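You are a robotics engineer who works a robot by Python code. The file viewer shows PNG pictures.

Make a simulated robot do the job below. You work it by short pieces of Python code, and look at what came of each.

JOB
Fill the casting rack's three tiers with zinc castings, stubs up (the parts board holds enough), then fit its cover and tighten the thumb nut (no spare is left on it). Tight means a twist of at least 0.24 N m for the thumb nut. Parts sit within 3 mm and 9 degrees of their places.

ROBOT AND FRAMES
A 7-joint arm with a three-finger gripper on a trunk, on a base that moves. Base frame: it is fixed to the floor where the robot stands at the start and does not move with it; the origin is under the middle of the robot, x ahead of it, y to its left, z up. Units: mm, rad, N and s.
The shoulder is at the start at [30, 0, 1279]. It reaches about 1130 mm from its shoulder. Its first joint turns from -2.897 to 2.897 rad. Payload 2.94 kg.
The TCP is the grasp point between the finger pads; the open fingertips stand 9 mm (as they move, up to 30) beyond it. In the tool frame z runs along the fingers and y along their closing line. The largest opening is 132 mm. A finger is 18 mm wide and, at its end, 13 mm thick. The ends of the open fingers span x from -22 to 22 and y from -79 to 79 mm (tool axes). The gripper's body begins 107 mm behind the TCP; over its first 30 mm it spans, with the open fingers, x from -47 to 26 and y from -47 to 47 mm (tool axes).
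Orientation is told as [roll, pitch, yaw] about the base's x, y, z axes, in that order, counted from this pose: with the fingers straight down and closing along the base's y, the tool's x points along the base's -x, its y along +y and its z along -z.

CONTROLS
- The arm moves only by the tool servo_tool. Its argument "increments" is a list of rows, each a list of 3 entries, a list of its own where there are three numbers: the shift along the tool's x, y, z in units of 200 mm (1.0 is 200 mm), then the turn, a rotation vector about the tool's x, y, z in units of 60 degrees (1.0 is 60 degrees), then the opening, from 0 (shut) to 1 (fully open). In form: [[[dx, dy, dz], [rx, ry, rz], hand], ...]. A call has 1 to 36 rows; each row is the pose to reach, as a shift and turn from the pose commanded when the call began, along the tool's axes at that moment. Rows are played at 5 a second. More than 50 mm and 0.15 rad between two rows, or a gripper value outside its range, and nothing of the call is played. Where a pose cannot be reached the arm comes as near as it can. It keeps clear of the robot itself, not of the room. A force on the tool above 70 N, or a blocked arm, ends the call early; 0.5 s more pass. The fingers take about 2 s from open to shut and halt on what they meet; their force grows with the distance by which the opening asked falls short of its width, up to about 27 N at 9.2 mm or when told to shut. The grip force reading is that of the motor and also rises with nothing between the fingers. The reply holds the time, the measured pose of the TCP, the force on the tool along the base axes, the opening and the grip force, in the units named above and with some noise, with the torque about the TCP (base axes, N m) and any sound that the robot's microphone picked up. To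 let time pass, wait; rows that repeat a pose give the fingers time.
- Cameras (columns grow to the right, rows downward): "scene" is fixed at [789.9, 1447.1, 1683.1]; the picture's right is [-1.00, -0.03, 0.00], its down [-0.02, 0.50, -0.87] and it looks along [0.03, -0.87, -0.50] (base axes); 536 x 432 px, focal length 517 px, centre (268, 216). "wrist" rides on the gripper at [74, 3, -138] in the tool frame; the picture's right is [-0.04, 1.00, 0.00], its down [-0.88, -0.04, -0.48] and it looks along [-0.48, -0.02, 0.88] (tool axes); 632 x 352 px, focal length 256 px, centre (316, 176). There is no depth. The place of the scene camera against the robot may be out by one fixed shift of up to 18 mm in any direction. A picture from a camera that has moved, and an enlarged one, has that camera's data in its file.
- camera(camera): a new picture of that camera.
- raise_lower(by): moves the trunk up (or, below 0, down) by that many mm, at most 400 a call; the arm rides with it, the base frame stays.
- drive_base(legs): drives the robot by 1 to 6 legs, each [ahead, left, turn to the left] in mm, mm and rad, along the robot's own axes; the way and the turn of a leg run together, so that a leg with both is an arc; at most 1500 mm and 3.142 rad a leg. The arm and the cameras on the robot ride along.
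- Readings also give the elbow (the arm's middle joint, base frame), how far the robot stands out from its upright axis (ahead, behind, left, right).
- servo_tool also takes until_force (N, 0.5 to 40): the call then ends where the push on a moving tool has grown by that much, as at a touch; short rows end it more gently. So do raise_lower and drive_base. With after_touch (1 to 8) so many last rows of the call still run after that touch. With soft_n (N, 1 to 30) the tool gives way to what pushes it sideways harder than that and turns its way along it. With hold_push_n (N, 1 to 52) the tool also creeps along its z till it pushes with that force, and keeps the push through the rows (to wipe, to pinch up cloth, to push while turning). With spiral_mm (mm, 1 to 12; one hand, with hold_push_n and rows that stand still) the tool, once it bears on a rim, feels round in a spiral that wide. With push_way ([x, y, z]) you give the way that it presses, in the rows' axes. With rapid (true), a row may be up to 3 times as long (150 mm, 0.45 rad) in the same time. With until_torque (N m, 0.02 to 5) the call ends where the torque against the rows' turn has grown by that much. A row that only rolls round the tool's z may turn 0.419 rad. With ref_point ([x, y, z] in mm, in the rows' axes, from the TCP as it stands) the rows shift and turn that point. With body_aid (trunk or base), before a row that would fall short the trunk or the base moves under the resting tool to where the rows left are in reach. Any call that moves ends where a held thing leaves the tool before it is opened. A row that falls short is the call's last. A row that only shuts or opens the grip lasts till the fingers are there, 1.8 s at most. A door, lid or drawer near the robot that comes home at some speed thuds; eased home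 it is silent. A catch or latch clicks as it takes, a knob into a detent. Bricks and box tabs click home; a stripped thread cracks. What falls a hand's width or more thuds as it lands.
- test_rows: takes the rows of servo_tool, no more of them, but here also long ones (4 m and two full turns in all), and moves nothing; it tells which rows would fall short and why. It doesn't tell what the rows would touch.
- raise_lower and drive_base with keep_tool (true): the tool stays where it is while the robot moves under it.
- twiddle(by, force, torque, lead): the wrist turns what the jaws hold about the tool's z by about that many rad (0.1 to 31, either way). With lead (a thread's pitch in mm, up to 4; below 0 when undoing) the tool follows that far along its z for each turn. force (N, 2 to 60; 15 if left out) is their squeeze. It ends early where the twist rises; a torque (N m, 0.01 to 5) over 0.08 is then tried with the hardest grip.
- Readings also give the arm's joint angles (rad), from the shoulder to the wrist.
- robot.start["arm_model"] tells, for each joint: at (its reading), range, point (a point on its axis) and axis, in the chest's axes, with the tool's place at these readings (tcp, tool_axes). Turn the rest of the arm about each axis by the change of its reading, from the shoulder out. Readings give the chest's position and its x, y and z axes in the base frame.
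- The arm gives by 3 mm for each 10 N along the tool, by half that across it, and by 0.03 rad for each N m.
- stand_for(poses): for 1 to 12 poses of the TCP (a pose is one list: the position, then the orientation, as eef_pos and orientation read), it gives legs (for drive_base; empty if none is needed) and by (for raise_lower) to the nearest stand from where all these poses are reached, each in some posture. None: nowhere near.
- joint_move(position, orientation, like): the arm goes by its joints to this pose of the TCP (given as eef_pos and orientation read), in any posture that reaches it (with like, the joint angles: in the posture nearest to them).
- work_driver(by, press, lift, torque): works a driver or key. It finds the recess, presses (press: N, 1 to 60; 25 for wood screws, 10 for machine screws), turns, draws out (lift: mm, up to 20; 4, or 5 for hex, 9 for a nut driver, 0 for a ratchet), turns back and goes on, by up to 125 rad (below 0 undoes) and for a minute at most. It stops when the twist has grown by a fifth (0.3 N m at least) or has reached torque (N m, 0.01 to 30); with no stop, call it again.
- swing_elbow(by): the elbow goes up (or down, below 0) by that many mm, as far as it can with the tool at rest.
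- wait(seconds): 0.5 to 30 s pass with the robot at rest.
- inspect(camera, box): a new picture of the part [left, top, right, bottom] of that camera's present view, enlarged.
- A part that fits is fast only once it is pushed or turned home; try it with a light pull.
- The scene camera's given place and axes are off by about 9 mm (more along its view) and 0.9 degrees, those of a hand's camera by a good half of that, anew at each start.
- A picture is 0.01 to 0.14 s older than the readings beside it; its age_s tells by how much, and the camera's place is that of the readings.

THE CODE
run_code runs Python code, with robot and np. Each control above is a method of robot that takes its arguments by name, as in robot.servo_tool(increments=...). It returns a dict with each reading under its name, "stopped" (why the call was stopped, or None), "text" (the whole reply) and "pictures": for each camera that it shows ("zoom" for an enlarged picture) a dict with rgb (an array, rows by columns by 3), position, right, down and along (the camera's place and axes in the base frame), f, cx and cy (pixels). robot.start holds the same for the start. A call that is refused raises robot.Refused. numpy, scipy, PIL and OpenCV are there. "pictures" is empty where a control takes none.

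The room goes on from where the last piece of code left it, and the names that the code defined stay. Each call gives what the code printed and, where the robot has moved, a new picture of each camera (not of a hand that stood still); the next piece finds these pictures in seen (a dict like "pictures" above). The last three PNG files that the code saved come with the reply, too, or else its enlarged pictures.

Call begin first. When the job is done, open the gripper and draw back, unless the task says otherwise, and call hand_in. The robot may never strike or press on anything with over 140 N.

Request:
begin()

```text
The code runs in /workdir/runs/start0.
clock: 0.0
eef_pos: [418.1, -331.9, 1146.5]
orientation: [0.001, 0.002, -0.001]
force: [1.1, 0.1, 0.4]
wrist_torque: [-0.02, -0.01, 0.02]
grip_width: 132.1
gripper_force: 0.1
joint angles: [0.71, 0.141, 0.384, 1.812, 0.002, 0.803, -0.71]
elbow: [164.1, -114.1, 1671.5]
trunk travel left (down, up): [-343.0, 197.0]
robot x, y, heading: [-1.5, 3.2, 0.004]
stands out: [484.0, 270.0, 270.0, 420.0]
chest position: [4.2, -1.8, 1278.1]
chest axes: [[1.0, 0.0, -0.0033], [0.0, 1.0, 0.0014], [0.0033, -0.0014, 1.0]]
at 0 s; pictures: scene, wrist
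```

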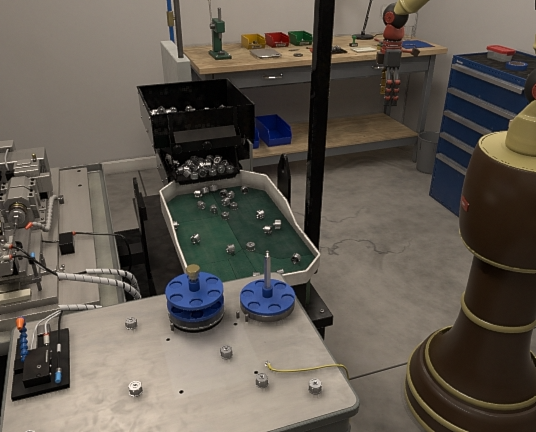

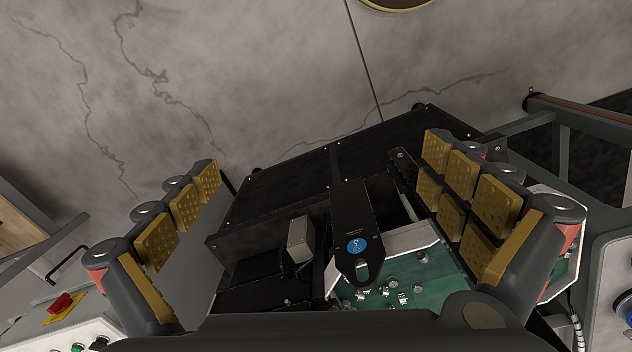

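```python
print(robot.start.keys())
print(robot.start['arm_model'])
from PIL import Image
def save(p,name):
    Image.fromarray(p['rgb']).save(name)
r=robot.inspect(camera='scene',box=[150,230,320,350]); save(r['pictures']['zoom'],'a.png')
print({k:v for k,v in r['pictures']['zoom'].items() if k!='rgb'}, r['pictures']['zoom']['rgb'].shape)
r=robot.inspect(camera='scene',box=[150,150,330,295]); save(r['pictures']['zoom'],'b.png')
r=robot.inspect(camera='scene',box=[100,290,360,432]); save(r['pictures']['zoom'],'c.png')
```

```text
dict_keys(['stopped', 'text', 'clock', 'eef_pos', 'orientation', 'force', 'wrist_torque', 'grip_width', 'gripper_force', 'joint angles', 'elbow', 'trunk travel left (down, up)', 'robot x, y, heading', 'stands out', 'chest position', 'chest axes', 'pictures', 'arm_model'])
{'at': [0.70983, 0.14137, 0.38345, 1.81252, 0.00157, 0.80233, -0.71087], 'range': [[-2.86234, 2.86234], [-1.46608, 2.05949], [-0.45379, 1.65806], [0.03491, 2.56563], [-2.86234, 2.86234], [-2.00713, 2.00713], [-3.00197, 3.00197]], 'point': [[26.4, 1.5, -176.8], [25.8, 1.8, 1.2], [49.0, -18.4, 222.6], [160.7, -114.6, 395.8], [254.9, -195.5, 334.6], [408.9, -327.6, 140.6], [409.3, -327.7, 70.6]], 'axis': [[0.0033, -0.0014, -1.0], [0.6517, 0.7585, 0.0011], [0.6517, 0.7585, 0.0011], [0.6517, 0.7585, 0.0011], [0.5487, -0.4704, -0.6911], [0.6525, 0.7578, 0.0022], [0.0055, -0.0018, -1.0]], 'slides': [False, False, False, False, False, False, False], 'tcp': [410.4, -328.1, -127.4], 'tool_axes': [[-1.0, 0.0, -0.0055], [0.0, 1.0, -0.0018], [0.0055, -0.0018, -1.0]]}
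{'position': array([ 789.9, 1447.1, 1683.1]), 'right': array([-0.9994, -0.0332,  0.    ]), 'down': array([-0.0165,  0.4963, -0.868 ]), 'along': array([ 0.0288, -0.8675, -0.4965]), 'f': 1629.9, 'cx': 372.0, 'cy': -17.3, 'age_s': 0.075} (432, 536, 3)
at 0 s; pictures: a.png, b.png, c.png
```

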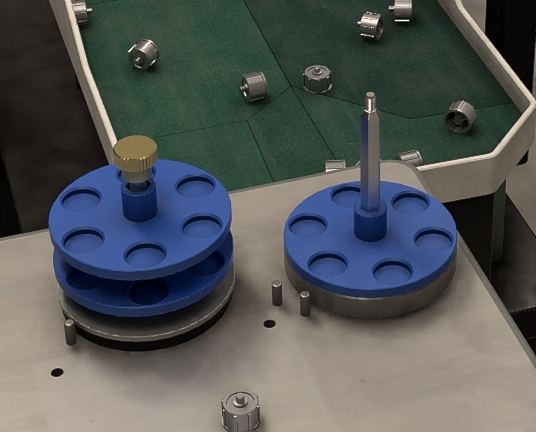

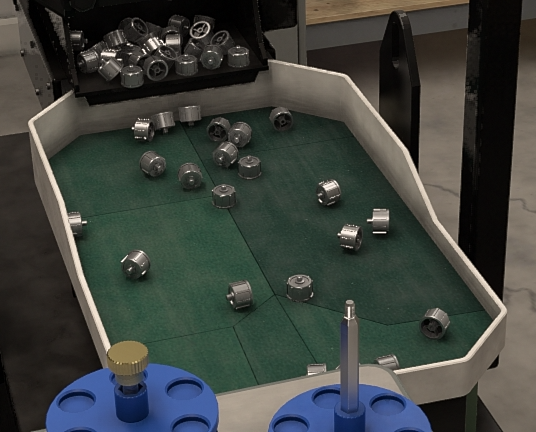

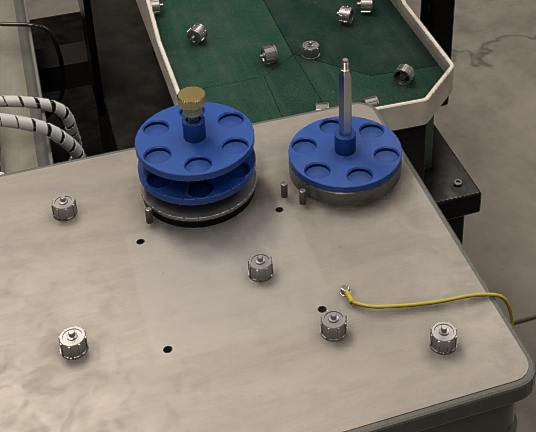

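```python
r=robot.inspect(camera='scene',box=[155,255,245,340]); save(r['pictures']['zoom'],'a.png')
r=robot.inspect(camera='scene',box=[225,245,315,330]); save(r['pictures']['zoom'],'b.png')
r=robot.inspect(camera='scene',box=[130,70,290,210]); save(r['pictures']['zoom'],'c.png')
```

```text
at 0 s; pictures: a.png, b.png, c.png
```

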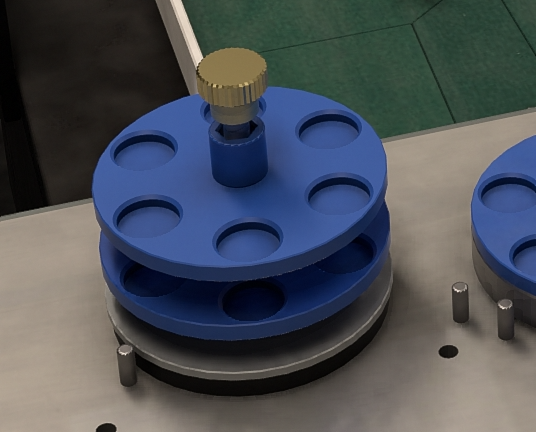

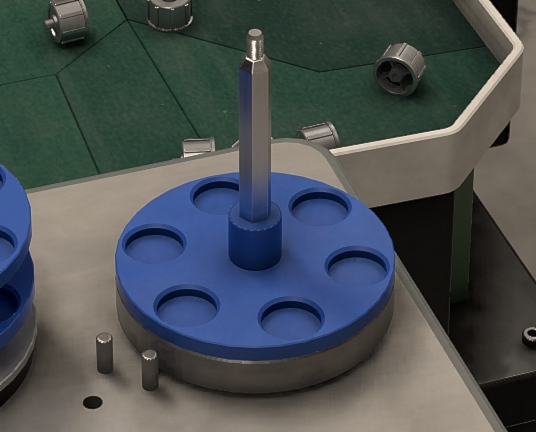

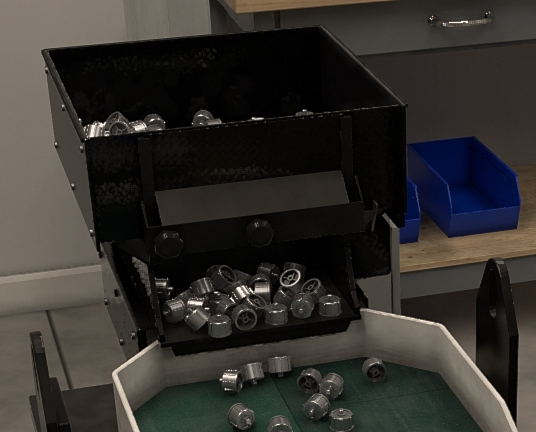

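```python
import cv2, time
from scipy.spatial.transform import Rotation as Rot
from PIL import Image, ImageDraw
R0=np.diag([-1.,1.,-1.])
def rot(o): return Rot.from_euler('xyz',o).as_matrix()@R0
def ori(R): return Rot.from_matrix(R@R0.T).as_euler('xyz')
S={'last':robot.start,'g':1.0}
def upd(r):
    if 'eef_pos' in r: S['last']=r
    return r
def pose():
    r=S['last']; return np.array(r['eef_pos'],float), rot(r['orientation'])
def brief(r=None):
    r=r or S['last']
    print('t',r['clock'],'p',r['eef_pos'],'o',r['orientation'],'F',r['force'],'T',r.get('wrist_torque'),'w',r['grip_width'],'gf',r['gripper_force'],'stop',r['stopped'])
def mkrows(way,step=40,astep=0.12,p0=None,Rr=None):
    # way: list of (p,R,g)
    if p0 is None: p0,Rr=pose()
    rows=[];pp,RR,gg=p0,Rr,S['g']
    for (p,R,g) in way:
        p=pp if p is None else np.array(p,float); R=RR if R is None else R; g=gg if g is None else g
        rv=Rot.from_matrix(RR.T@R).as_rotvec()
        n=int(max(1,np.ceil(np.linalg.norm(p-pp)/step),np.ceil(np.linalg.norm(rv)/astep)))
        for i in range(1,n+1):
            pi=pp+(p-pp)*i/n; Ri=RR@Rot.from_rotvec(rv*i/n).as_matrix()
            rows.append((pi,Ri,g))
        pp,RR,gg=p,R,g
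    return rows
def enc(rows,p0,Rr):
    return [[(Rr.T@(p-p0)/200).tolist(),(Rot.from_matrix(Rr.T@R).as_rotvec()/(np.pi/3)).tolist(),float(g)] for p,R,g in rows]
def path(way,step=40,astep=0.12,hold=0,**kw):
    rows=mkrows(way,step,astep); rows+= [rows[-1]]*hold
    while rows:
        p0,Rr=pose()
        n=0
        while n<min(36,len(rows)) and np.linalg.norm(Rot.from_matrix(Rr.T@rows[n][1]).as_rotvec())<2.9: n+=1
        ch,rows=rows[:n],rows[n:]
        r=upd(robot.servo_tool(increments=enc(ch,p0,Rr),**kw)); S['g']=ch[-1][2]
        if r['stopped']: 
            print('STOP',r['stopped']); break
    return r
def move(p=None,R=None,g=None,**kw): return path([(p,R,g)],**kw)
def ray(c,u,v):
    d=np.array(c['along'])+(u-c['cx'])/c['f']*np.array(c['right'])+(v-c['cy'])/c['f']*np.array(c['down'])
    return np.array(c['position'],float),d/np.linalg.norm(d)
def atz(c,u,v,z):
    o,d=ray(c,u,v); return o+d*(z-o[2])/d[2]
def proj(c,P):
    d=np.array(P,float)-c['position']; z=d@c['along']
    return np.stack([c['cx']+c['f']*(d@c['right'])/z, c['cy']+c['f']*(d@c['down'])/z],-1)
def tri(obs):
    A=np.zeros((3,3));b=np.zeros(3);rs=[]
    for c,u,v in obs:
        o,d=ray(c,u,v);M=np.eye(3)-np.outer(d,d);A+=M;b+=M@o;rs.append((o,M))
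    P=np.linalg.solve(A,b)
    return P,[round(float(np.linalg.norm(M@(P-o))),1) for o,M in rs]
def cam(n='wrist'):
    r=robot.camera(camera=n); return r['pictures'][n]
np.set_printoptions(precision=2,suppress=True)
W0=robot.start['pictures']['wrist']; SC=robot.start['pictures']['scene']
r=move([400,-300,1250],rot([0,-0.6,0.9]))
brief(); print(r['text'])
```

```text
t 3.0 p [399.6, -298.6, 1251.5] o [-0.003, -0.596, 0.903] F [0.6, -1.2, -0.4] T [-0.01, -0.01, 0.0] w 132.1 gf 0.1 stop None
clock: 3.0
eef_pos: [399.6, -298.6, 1251.5]
orientation: [-0.003, -0.596, 0.903]
force: [0.6, -1.2, -0.4]
wrist_torque: [-0.01, -0.01, 0.0]
grip_width: 132.1
gripper_force: 0.1
joint angles: [0.99, 0.042, 0.382, 1.789, 0.611, 1.204, -2.197]
elbow: [103.5, -118.8, 1686.3]
joints allow a turn about the tool's z of: [5.236, -0.698]
trunk travel left (down, up): [-343.0, 197.0]
robot x, y, heading: [-1.5, 3.2, 0.004]
stands out: [468.0, 270.0, 270.0, 474.0]
chest position: [3.0, -2.3, 1277.7]
chest axes: [[1.0, 0.0, -0.0024], [0.0, 1.0, 0.0015], [0.0024, -0.0015, 1.0]]
at 3 s; pictures: scene, wrist
```

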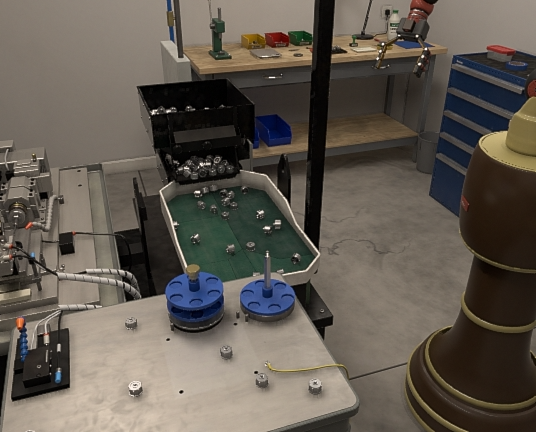

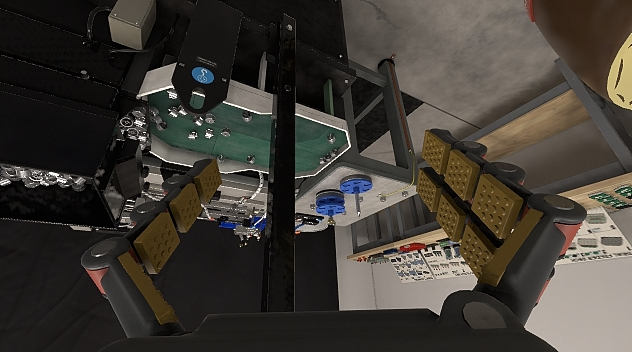

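```python
W1=seen['wrist']
print('post top of rack',tri([(SC,267.7,250.5),(W1,359,216)]))
print('nut',tri([(SC,194,267),(W1,331.5,224)]))
# post: intersect planes
def plane(c,a,b):
    o,d1=ray(c,*a);_,d2=ray(c,*b);n=np.cross(d1,d2);n/=np.linalg.norm(n);return n,n@o
n1,c1=plane(SC,(324,5),(313,240));n2,c2=plane(W1,(286,80),(279,300))
for z in (700,1000,1400):
    print(np.linalg.solve(np.array([n1,n2,[0,0,1]]),[c1,c2,z]))
r=move([380,-300,1330],rot([0,-1.25,0.8]));brief()
W2=cam(); Image.fromarray(W2['rgb'][::-1,::-1]).resize((1264,704)).save('a.png')
```

```text
post top of rack (array([ 815.51,  442.98, 1008.76]), [10.4, 10.4])
nut (array([984.87, 492.12, 993.75]), [7.4, 7.4])
[683.83 -76.01 700.  ]
[ 685.25  -71.37 1000.  ]
[ 687.14  -65.18 1400.  ]
t 5.3 p [379.9, -300.3, 1328.9] o [-0.011, -1.253, 0.805] F [-1.7, 0.2, -0.4] T [0.01, 0.02, 0.02] w 132.1 gf 0.1 stop None
at 5 s; pictures: scene, wrist, a.png
```

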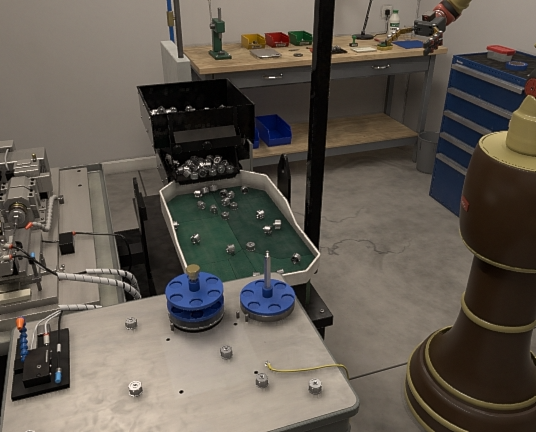

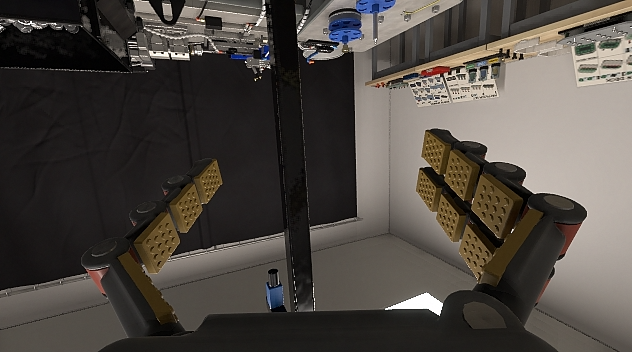

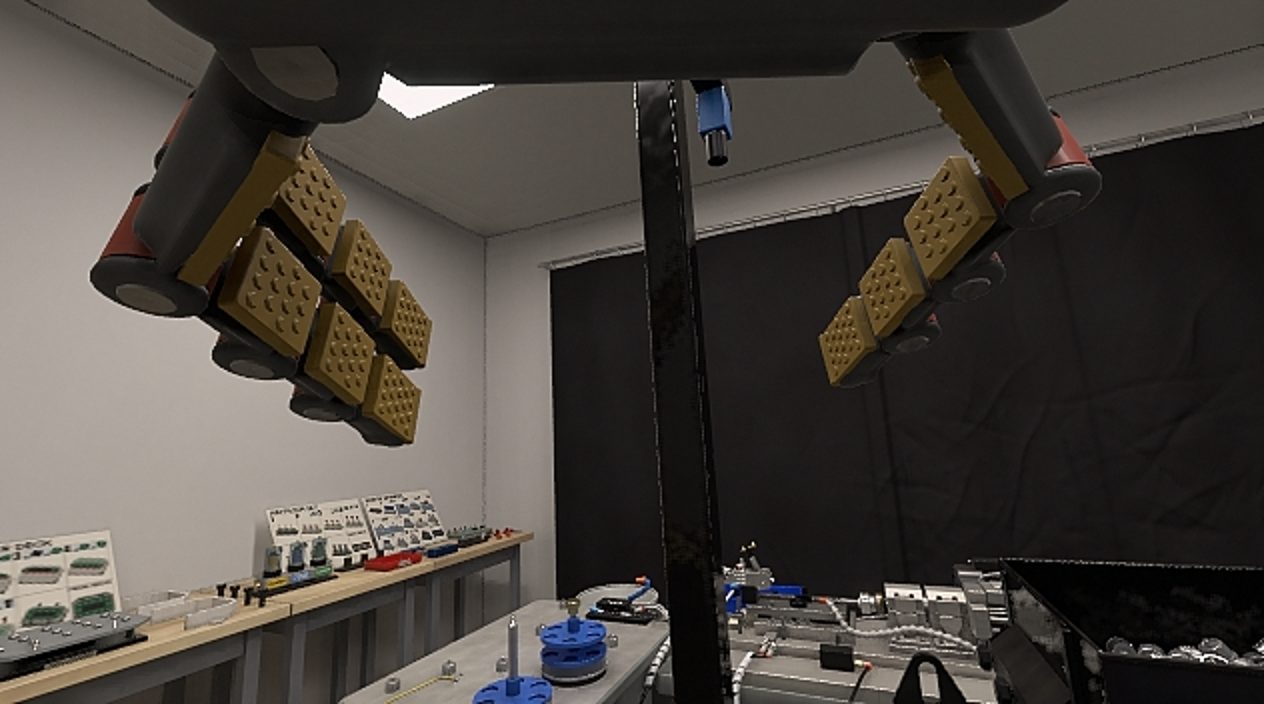

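```python
r=move([400,-280,1250],rot([0,-0.3,0.2]));brief()
r=move([470,0,1230],rot([0,-0.3,0.0]));brief()
r=upd(robot.drive_base(legs=[[0,380,0],[120,0,0]]));print(r['text'])
```

```text
t 8.4 p [398.2, -279.8, 1248.9] o [0.005, -0.302, 0.208] F [0.3, 0.8, -0.5] T [0.0, 0.03, -0.01] w 132.1 gf 0.1 stop None
t 11.2 p [470.0, -0.0, 1231.0] o [0.001, -0.294, -0.006] F [-1.8, 0.0, -0.2] T [-0.02, -0.02, 0.03] w 132.1 gf 0.0 stop None
clock: 15.5
eef_pos: [593.4, 381.6, 1229.6]
orientation: [0.001, -0.292, -0.005]
force: [-0.1, 0.2, -0.4]
wrist_torque: [-0.01, -0.01, 0.01]
grip_width: 132.1
gripper_force: 0.1
joint angles: [0.002, -0.237, 0.342, 2.142, -0.002, 0.6, 0.005]
elbow: [161.0, 381.1, 1715.2]
trunk travel left (down, up): [-343.0, 197.0]
robot x, y, heading: [118.7, 381.5, 0.002]
stands out: [496.0, 292.0, 274.0, 270.0]
chest position: [124.6, 382.4, 1277.9]
chest axes: [[1.0, 0.0014, -0.0033], [-0.0014, 1.0, -0.001], [0.0033, 0.001, 1.0]]
at 15 s; pictures: scene, wrist
```

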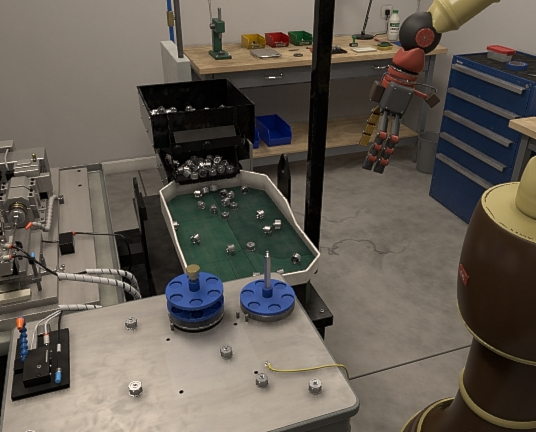

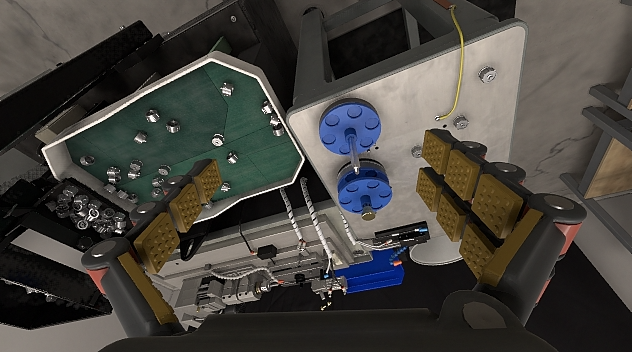

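```python
W3=seen['wrist']
print('post top of rack',tri([(W1,359,216),(W3,357,172)]),tri([(SC,267.7,250.5),(W3,357,172)]))
print('nut',tri([(W1,331.5,224),(W3,368.5,216)]),tri([(SC,194,267),(W3,368.5,216)]))
print('cast table',tri([(SC,315.5,386),(W3,487,75)]),tri([(SC,261.5,381),(W3,461,122)]))
print('cast board',tri([(SC,297,258),(W3,227,90)]),tri([(SC,250.5,246),(W3,218,140)]),tri([(SC,230.5,248.5),(W3,232,158)]))
r=move([600,382,1230],rot([0,0.35,0.0]));brief()
W4=cam()
```

```text
post top of rack (array([ 812.14,  450.8 , 1003.73]), [2.9, 2.9]) (array([ 818.44,  447.07, 1011.77]), [7.9, 7.9])
nut (array([975.73, 489.95, 990.11]), [0.9, 0.9]) (array([986.55, 488.6 , 989.93]), [7.6, 7.6])
cast table (array([713.67, 707.6 , 862.75]), [4.9, 4.9]) (array([822.6 , 697.43, 859.86]), [6.5, 6.5])
cast board (array([742.26, 184.4 , 815.44]), [5.2, 5.2]) (array([883.25, 116.24, 807.22]), [7.6, 7.6]) (array([943.36, 136.89, 810.34]), [7.3, 7.3])
t 17.7 p [598.8, 381.7, 1231.4] o [0.0, 0.351, 0.004] F [-0.5, -0.1, -0.7] T [0.0, 0.02, 0.01] w 132.1 gf 0.1 stop None
at 18 s; pictures: scene, wrist
```

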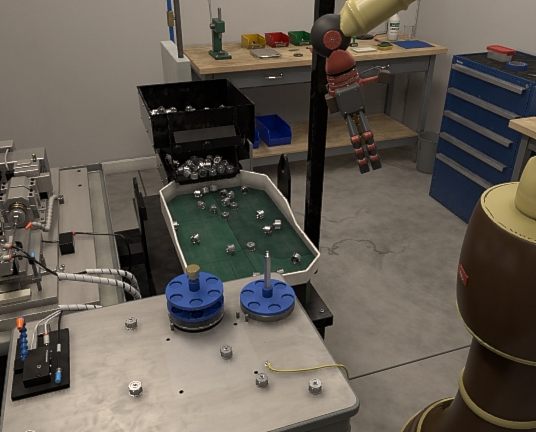

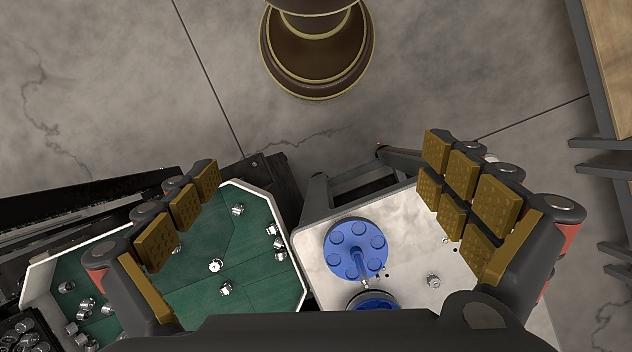

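```python
r=move([600,382,1230],rot([0,0.0,0.0]))
r=upd(robot.drive_base(legs=[[160,0,0]]));print(r['text'])
r=move([880,620,1230],rot([0,0.3,0.3]));brief()
W5=cam(); Image.fromarray(W5['rgb'][::-1,::-1]).resize((1264,704),Image.LANCZOS).save('a.png')
```

```text
clock: 21.3
eef_pos: [756.5, 382.9, 1231.7]
orientation: [0.0, -0.004, 0.003]
force: [0.1, 0.3, 1.5]
wrist_torque: [0.0, 0.01, 0.02]
grip_width: 132.1
gripper_force: 0.0
joint angles: [0.002, -0.054, 0.298, 1.95, 0.002, 0.944, -0.002]
elbow: [391.2, 375.9, 1706.5]
trunk travel left (down, up): [-343.0, 197.0]
robot x, y, heading: [278.6, 381.1, 0.003]
stands out: [525.0, 291.0, 274.0, 270.0]
chest position: [284.9, 383.0, 1277.3]
chest axes: [[1.0, 0.0031, -0.0021], [-0.0031, 1.0, -0.0009], [0.0021, 0.001, 1.0]]
t 23.3 p [882.1, 619.9, 1230.2] o [0.005, 0.302, 0.297] F [-0.3, -0.6, -0.3] T [0.02, -0.05, -0.03] w 132.1 gf 0.1 stop None
at 23 s; pictures: scene, wrist, a.png
```

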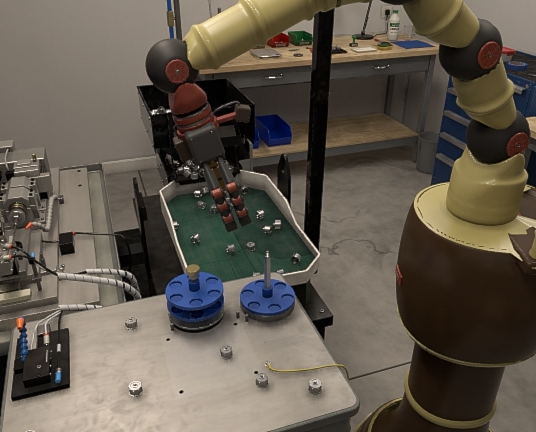

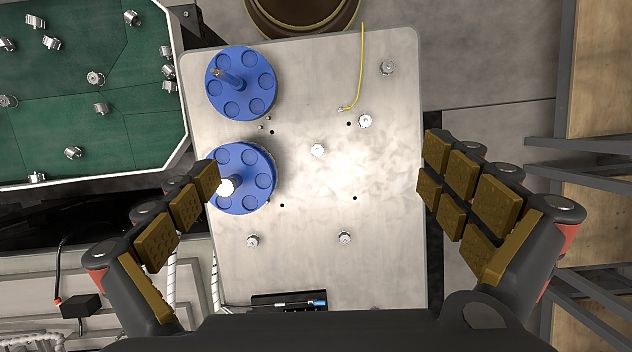

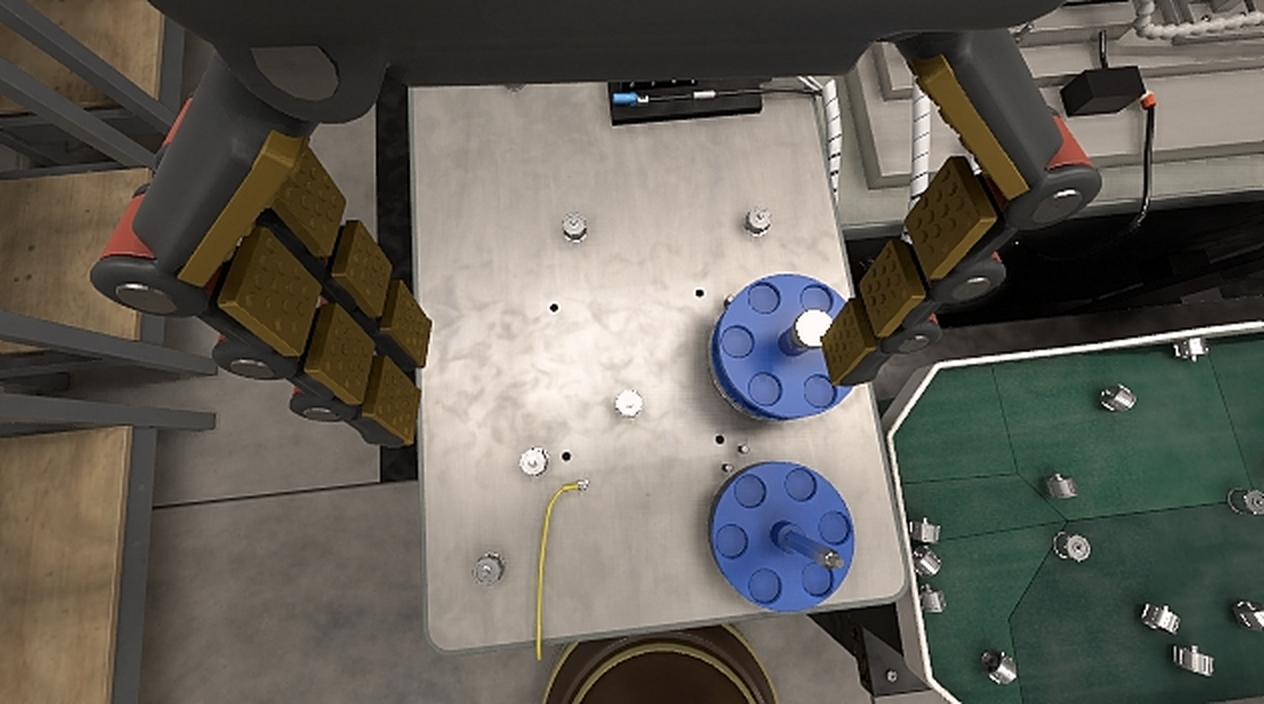

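```python
def big(c,name,s=2): Image.fromarray(c['rgb'][::-1,::-1]).resize((int(c['rgb'].shape[1]*s),int(c['rgb'].shape[0]*s)),Image.LANCZOS).save(name)
r=move([1000,720,1200],rot([0,-0.1,0.3]));brief()
W6=cam(); big(W6,'a.png')
r=move([900,250,1150],rot([0,0.1,-0.3]));brief()
r=move([930,80,1050],rot([0,0.2,-0.6]));brief()
W7=cam(); big(W7,'b.png')
```

```text
t 25.4 p [1003.5, 722.0, 1197.2] o [-0.005, -0.098, 0.298] F [-0.2, -0.5, 0.1] T [0.01, 0.06, 0.03] w 132.1 gf 0.0 stop None
t 29.2 p [899.8, 246.4, 1151.8] o [0.001, 0.101, -0.294] F [0.1, 0.1, 0.8] T [-0.01, 0.0, 0.01] w 132.1 gf 0.0 stop None
t 30.7 p [930.2, 80.5, 1048.4] o [0.003, 0.204, -0.598] F [0.5, -1.1, -1.1] T [-0.01, -0.06, -0.01] w 132.1 gf 0.1 stop None
at 31 s; pictures: scene, wrist, a.png, b.png
```

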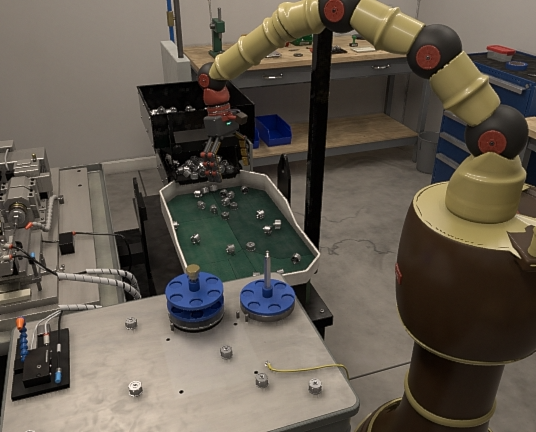

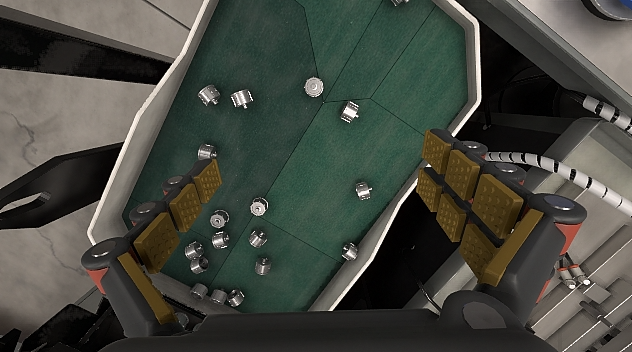

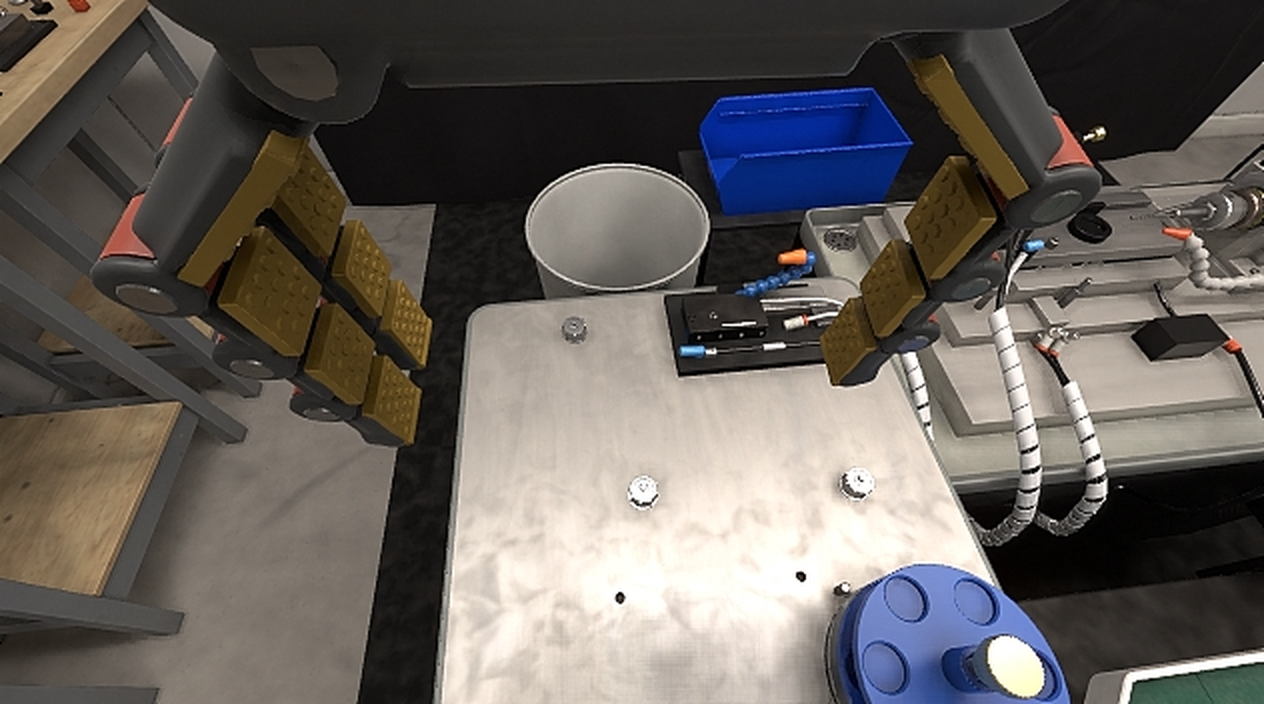

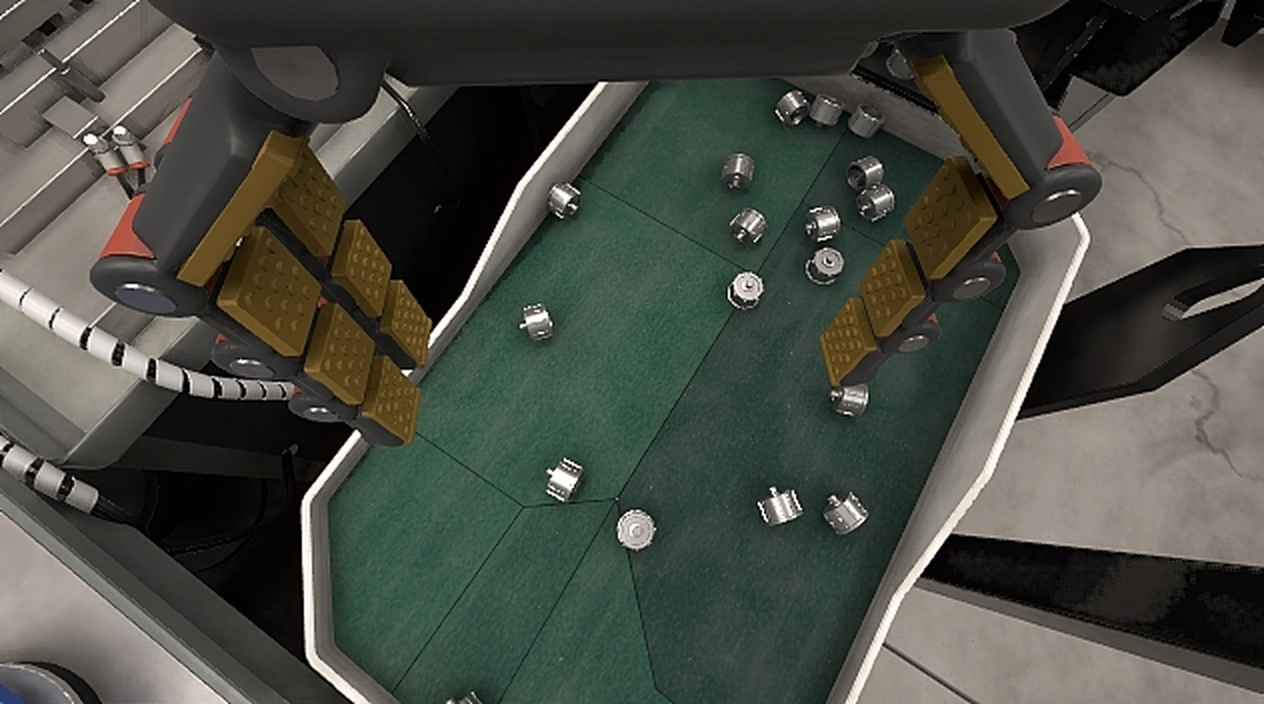

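```python
import datetime; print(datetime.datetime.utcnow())
r=move([880,250,1150],rot([0,0.0,0.0]));
r=move([800,620,1100],rot([0,0.0,np.pi/2]));brief()
ims=[];ims2=[]
for g in (0.5,0.3,0.2,0.0):
    r=move(g=g,hold=3);brief()
    p,R=pose();uv=proj(SC,p)
    z=robot.inspect(camera='scene',box=[int(uv[0]-55),int(uv[1]-65),int(uv[0]+55),int(uv[1]+25)])['pictures']['zoom']
    im=z['rgb'].copy();q=proj(z,p);cv2.circle(im,(int(q[0]),int(q[1])),3,(0,255,0),-1);ims.append(im)
    w=cam();im=w['rgb'].copy();q=proj(w,p);cv2.circle(im,(int(q[0]),int(q[1])),2,(0,255,0),-1);ims2.append(im)
Image.fromarray(np.vstack([np.hstack(ims[:2]),np.hstack(ims[2:])])).save('a.png')
Image.fromarray(np.vstack([np.hstack(ims2[:2]),np.hstack(ims2[2:])])).save('b.png')
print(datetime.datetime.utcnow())
```

```text
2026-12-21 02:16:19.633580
t 36.0 p [798.0, 620.2, 1102.0] o [-0.004, 0.0, 1.573] F [0.8, -0.2, -0.7] T [0.01, 0.03, 0.0] w 132.1 gf 0.0 stop None
t 38.5 p [797.8, 620.9, 1100.9] o [0.002, 0.004, 1.573] F [0.0, 0.2, 0.1] T [-0.01, 0.0, -0.02] w 65.8 gf 0.0 stop None
t 40.1 p [797.7, 621.3, 1100.6] o [0.002, 0.004, 1.573] F [0.3, -0.3, -0.1] T [-0.02, -0.03, -0.05] w 39.5 gf 0.0 stop None
t 41.7 p [797.9, 622.4, 1101.9] o [0.003, 0.006, 1.573] F [0.5, 0.8, 0.1] T [0.0, 0.03, -0.02] w 26.6 gf 0.1 stop None
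t 43.3 p [798.2, 622.5, 1102.1] o [0.007, 0.0, 1.572] F [0.4, 0.1, 0.1] T [0.02, 0.01, 0.0] w 0.0 gf 22.5 stop None
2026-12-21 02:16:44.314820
at 43 s; pictures: scene, wrist, a.png, b.png
```

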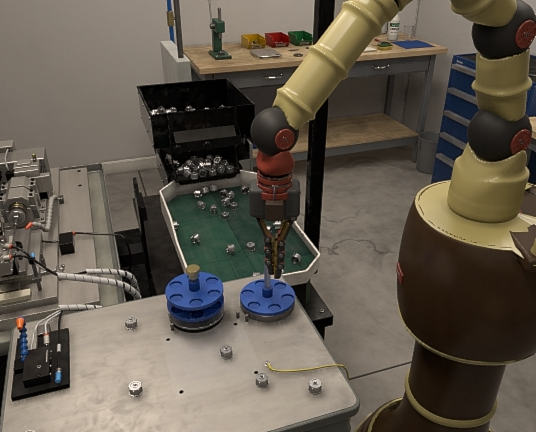

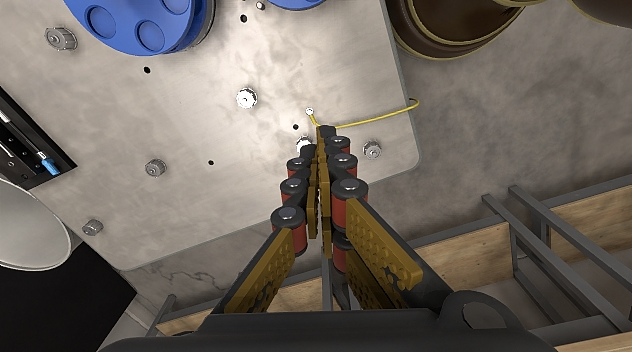

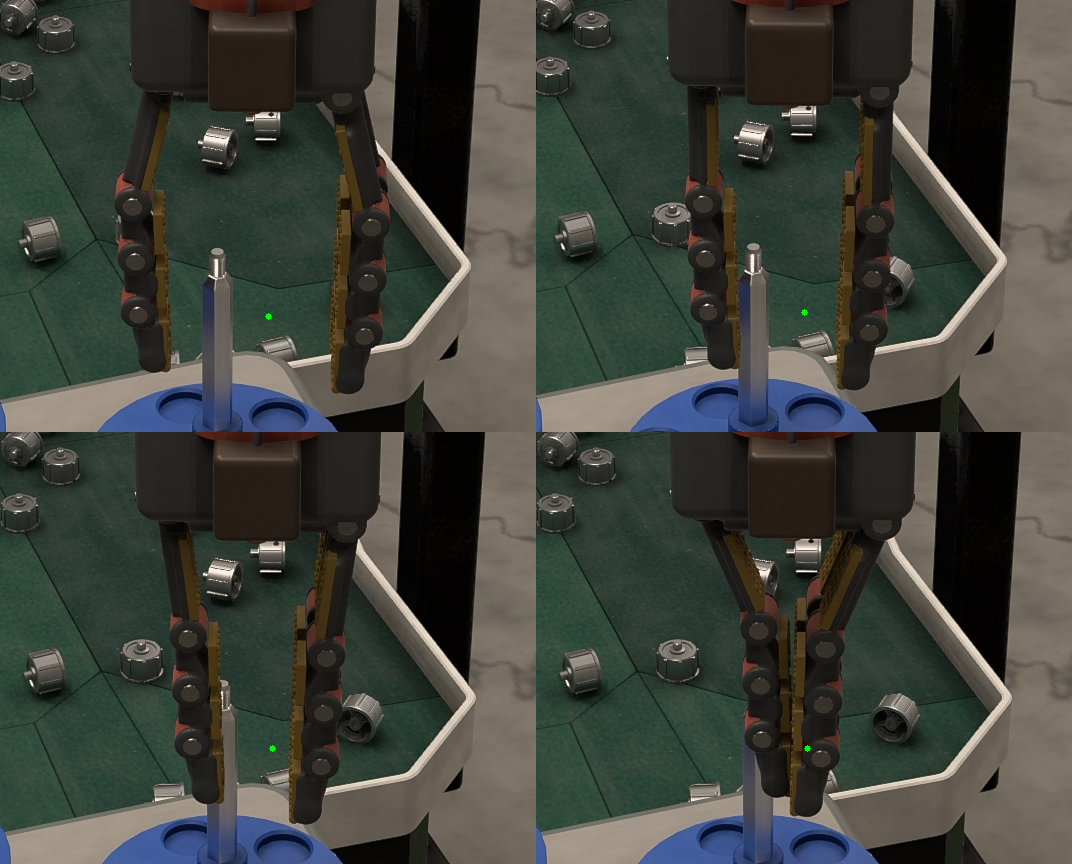

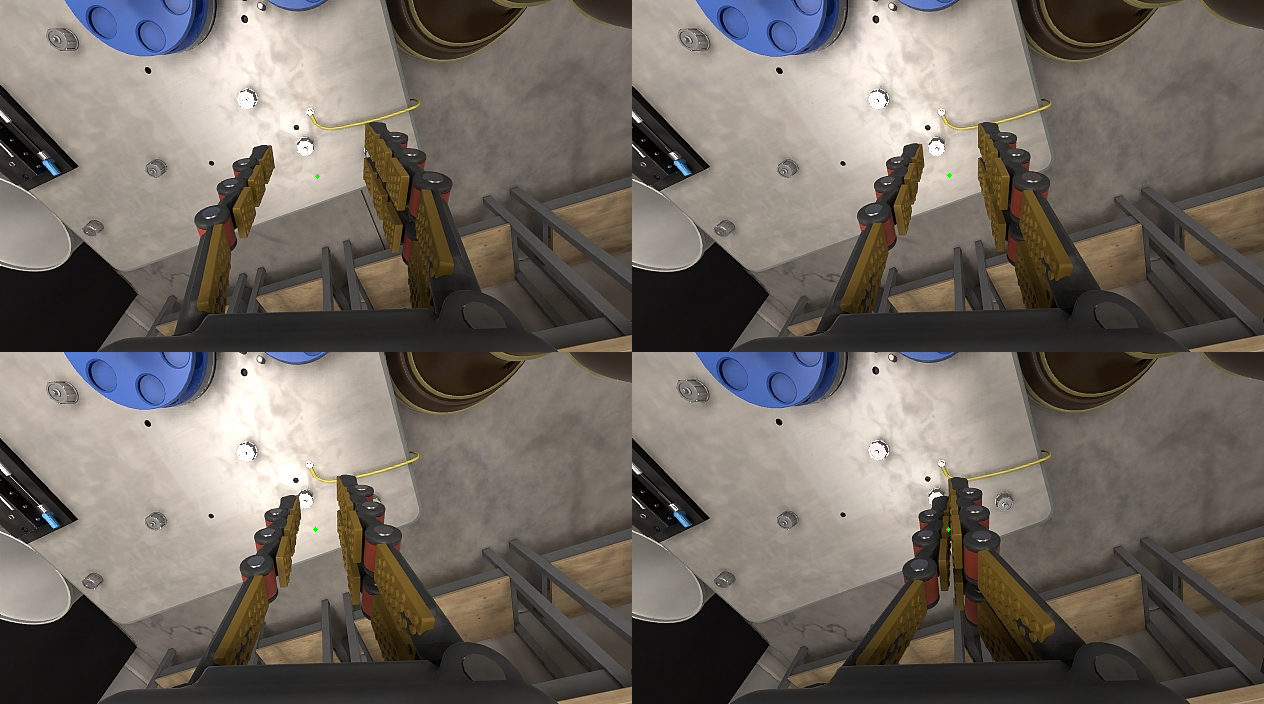

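```python
r=move(g=0.6,hold=2)
t0=time.time()
for i in range(6):
    r=robot.camera(camera='wrist'); c=r['pictures']['wrist']
    print([k for k in r.keys()] if i==0 else '', c['position'],c['along'].round(4).tolist(),c['right'].round(4).tolist(), r.get('eef_pos'),r.get('orientation'))
print(time.time()-t0, r['text'])
for i in range(6):
    r=robot.wait(seconds=0.5); print(r['eef_pos'],r['orientation'],r['joint angles'],r['chest position'],r['force'])
print(time.time()-t0)
print(c['f'],c['cx'],c['cy'])
```

```text
['stopped', 'text', 'taken', 'pictures'] [ 796.   548.3 1238.2] [0.0173, 0.471, -0.8819] [-0.9991, 0.0413, 0.0024] None None
 [ 796.   548.3 1238.2] [0.0173, 0.471, -0.8819] [-0.9991, 0.0413, 0.0024] None None
 [ 796.   548.3 1238.2] [0.0173, 0.471, -0.8819] [-0.9991, 0.0413, 0.0024] None None
 [ 796.   548.3 1238.2] [0.0173, 0.471, -0.8819] [-0.9991, 0.0413, 0.0024] None None
 [ 796.   548.3 1238.2] [0.0173, 0.471, -0.8819] [-0.9991, 0.0413, 0.0024] None None
 [ 796.   548.3 1238.2] [0.0173, 0.471, -0.8819] [-0.9991, 0.0413, 0.0024] None None
6.767120599746704 taken
[798.8, 621.6, 1100.8] [0.002, 0.004, 1.575] [-0.454, 0.232, 0.463, 1.702, -0.003, 0.745, -1.115] [287.5, 385.2, 1283.8] [0.3, -0.1, 1.0]
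[798.8, 621.6, 1100.8] [0.002, 0.004, 1.575] [-0.454, 0.232, 0.463, 1.702, -0.003, 0.745, -1.115] [287.5, 385.2, 1283.8] [-0.9, 0.4, -1.0]
[798.8, 621.6, 1100.8] [0.002, 0.005, 1.575] [-0.454, 0.232, 0.463, 1.702, -0.003, 0.745, -1.115] [287.5, 385.2, 1283.8] [0.6, 0.1, 0.3]
[798.8, 621.6, 1100.8] [0.002, 0.004, 1.575] [-0.454, 0.232, 0.463, 1.702, -0.003, 0.745, -1.115] [287.5, 385.2, 1283.8] [0.3, 0.4, -0.3]
[798.8, 621.6, 1100.8] [0.002, 0.004, 1.575] [-0.454, 0.232, 0.463, 1.702, -0.003, 0.745, -1.115] [287.5, 385.2, 1283.8] [0.9, 0.5, 0.1]
[798.8, 621.6, 1100.8] [0.002, 0.004, 1.575] [-0.454, 0.232, 0.463, 1.702, -0.003, 0.745, -1.115] [287.5, 385.2, 1283.8] [-0.4, -0.8, 0.5]
10.693019151687622
256.2 316.0 176.0
at 49 s; pictures: scene, wrist
```

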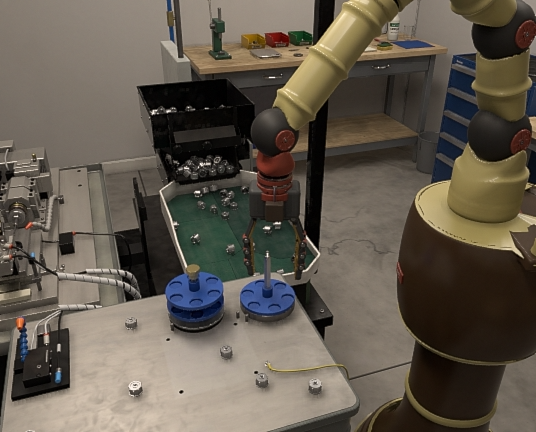

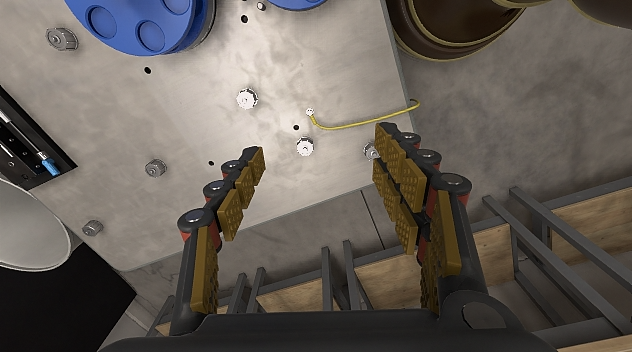

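```python
H0=np.array([atz(W5,u,v,848) for u,v in [(272,132),(349,124),(282,205),(355,198)]]);print(H0)
ctr=H0.mean(0)
def shot():
    r=upd(robot.wait(seconds=0.5)); c=cam(); c['p'],c['R']=pose(); return c
views=[]
move(g=1.0,hold=1)
for (dx,dy,z,o) in [(0,20,1080,[0,0.3,1.57]),(0,30,1000,[0,0.35,1.2]),(0,30,1060,[0.3,0.3,0.6]),(0,10,1060,[0,0.4,0]),(-20,20,1120,[0,0.0,0.0]),(0,30,1060,[-0.3,0.3,0]),(0,30,1060,[0,0.3,-0.8]),(0,30,1060,[0,0.3,-1.57]),(0,80,1060,[0,0.0,-1.57]),(0,30,1060,[0,0.4,-2.3])]:
    p=np.array([ctr[0]+dx,ctr[1]+dy,z]); r=move(p,rot(o)); c=shot(); views.append(c); brief()
th=[]
for c in views:
    im=c['rgb'].copy()
    for q in proj(c,H0): cv2.circle(im,(int(q[0]),int(q[1])),8,(0,255,0),1)
    th.append(im)
Image.fromarray(np.vstack([np.hstack(th[i:i+2]) for i in range(0,10,2)])).save('a.png')
```

```text
[[ 887.35  523.99  848.  ]
 [ 831.96  673.14  848.  ]
 [1034.99  579.5   848.  ]
 [ 979.54  728.82  848.  ]]
t 52.4 p [934.1, 647.2, 1079.4] o [-0.007, 0.307, 1.568] F [-0.2, -0.7, -0.4] T [-0.03, -0.06, -0.04] w 131.5 gf 0.0 stop None
t 54.9 p [931.9, 658.0, 1000.7] o [0.002, 0.346, 1.201] F [-0.7, -0.9, 0.1] T [0.01, -0.02, 0.01] w 131.5 gf 0.0 stop None
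t 57.3 p [934.9, 654.9, 1059.4] o [0.3, 0.304, 0.603] F [-0.3, 0.6, -0.4] T [-0.02, -0.01, 0.02] w 131.5 gf 0.0 stop None
t 59.3 p [934.3, 638.0, 1060.6] o [0.002, 0.397, -0.004] F [-0.1, 1.1, 0.0] T [0.01, 0.0, 0.01] w 131.5 gf 0.1 stop None
t 61.0 p [911.7, 645.7, 1121.0] o [0.002, 0.002, -0.001] F [0.2, 0.0, -0.2] T [0.02, 0.0, -0.02] w 131.5 gf 0.0 stop None
t 63.4 p [934.4, 656.0, 1058.9] o [-0.303, 0.297, -0.001] F [-0.3, 0.4, -0.7] T [0.03, -0.01, 0.01] w 131.5 gf 0.0 stop None
t 66.7 p [932.1, 655.6, 1060.9] o [-0.002, 0.301, -0.799] F [-0.4, 0.0, -0.7] T [0.0, -0.01, 0.04] w 131.5 gf 0.1 stop None
t 69.1 p [932.2, 656.9, 1059.2] o [0.003, 0.302, -1.566] F [-0.1, -0.1, 0.4] T [-0.04, -0.02, -0.02] w 131.5 gf 0.1 stop None
t 70.6 p [933.4, 706.5, 1060.5] o [-0.005, -0.003, -1.574] F [-0.5, 0.0, 0.2] T [0.0, -0.04, 0.02] w 131.5 gf 0.1 stop None
t 72.9 p [934.1, 656.8, 1058.7] o [0.002, 0.4, -2.3] F [0.4, -0.5, 0.3] T [0.04, -0.04, -0.01] w 131.5 gf 0.1 stop None
at 73 s; pictures: scene, wrist, a.png
```

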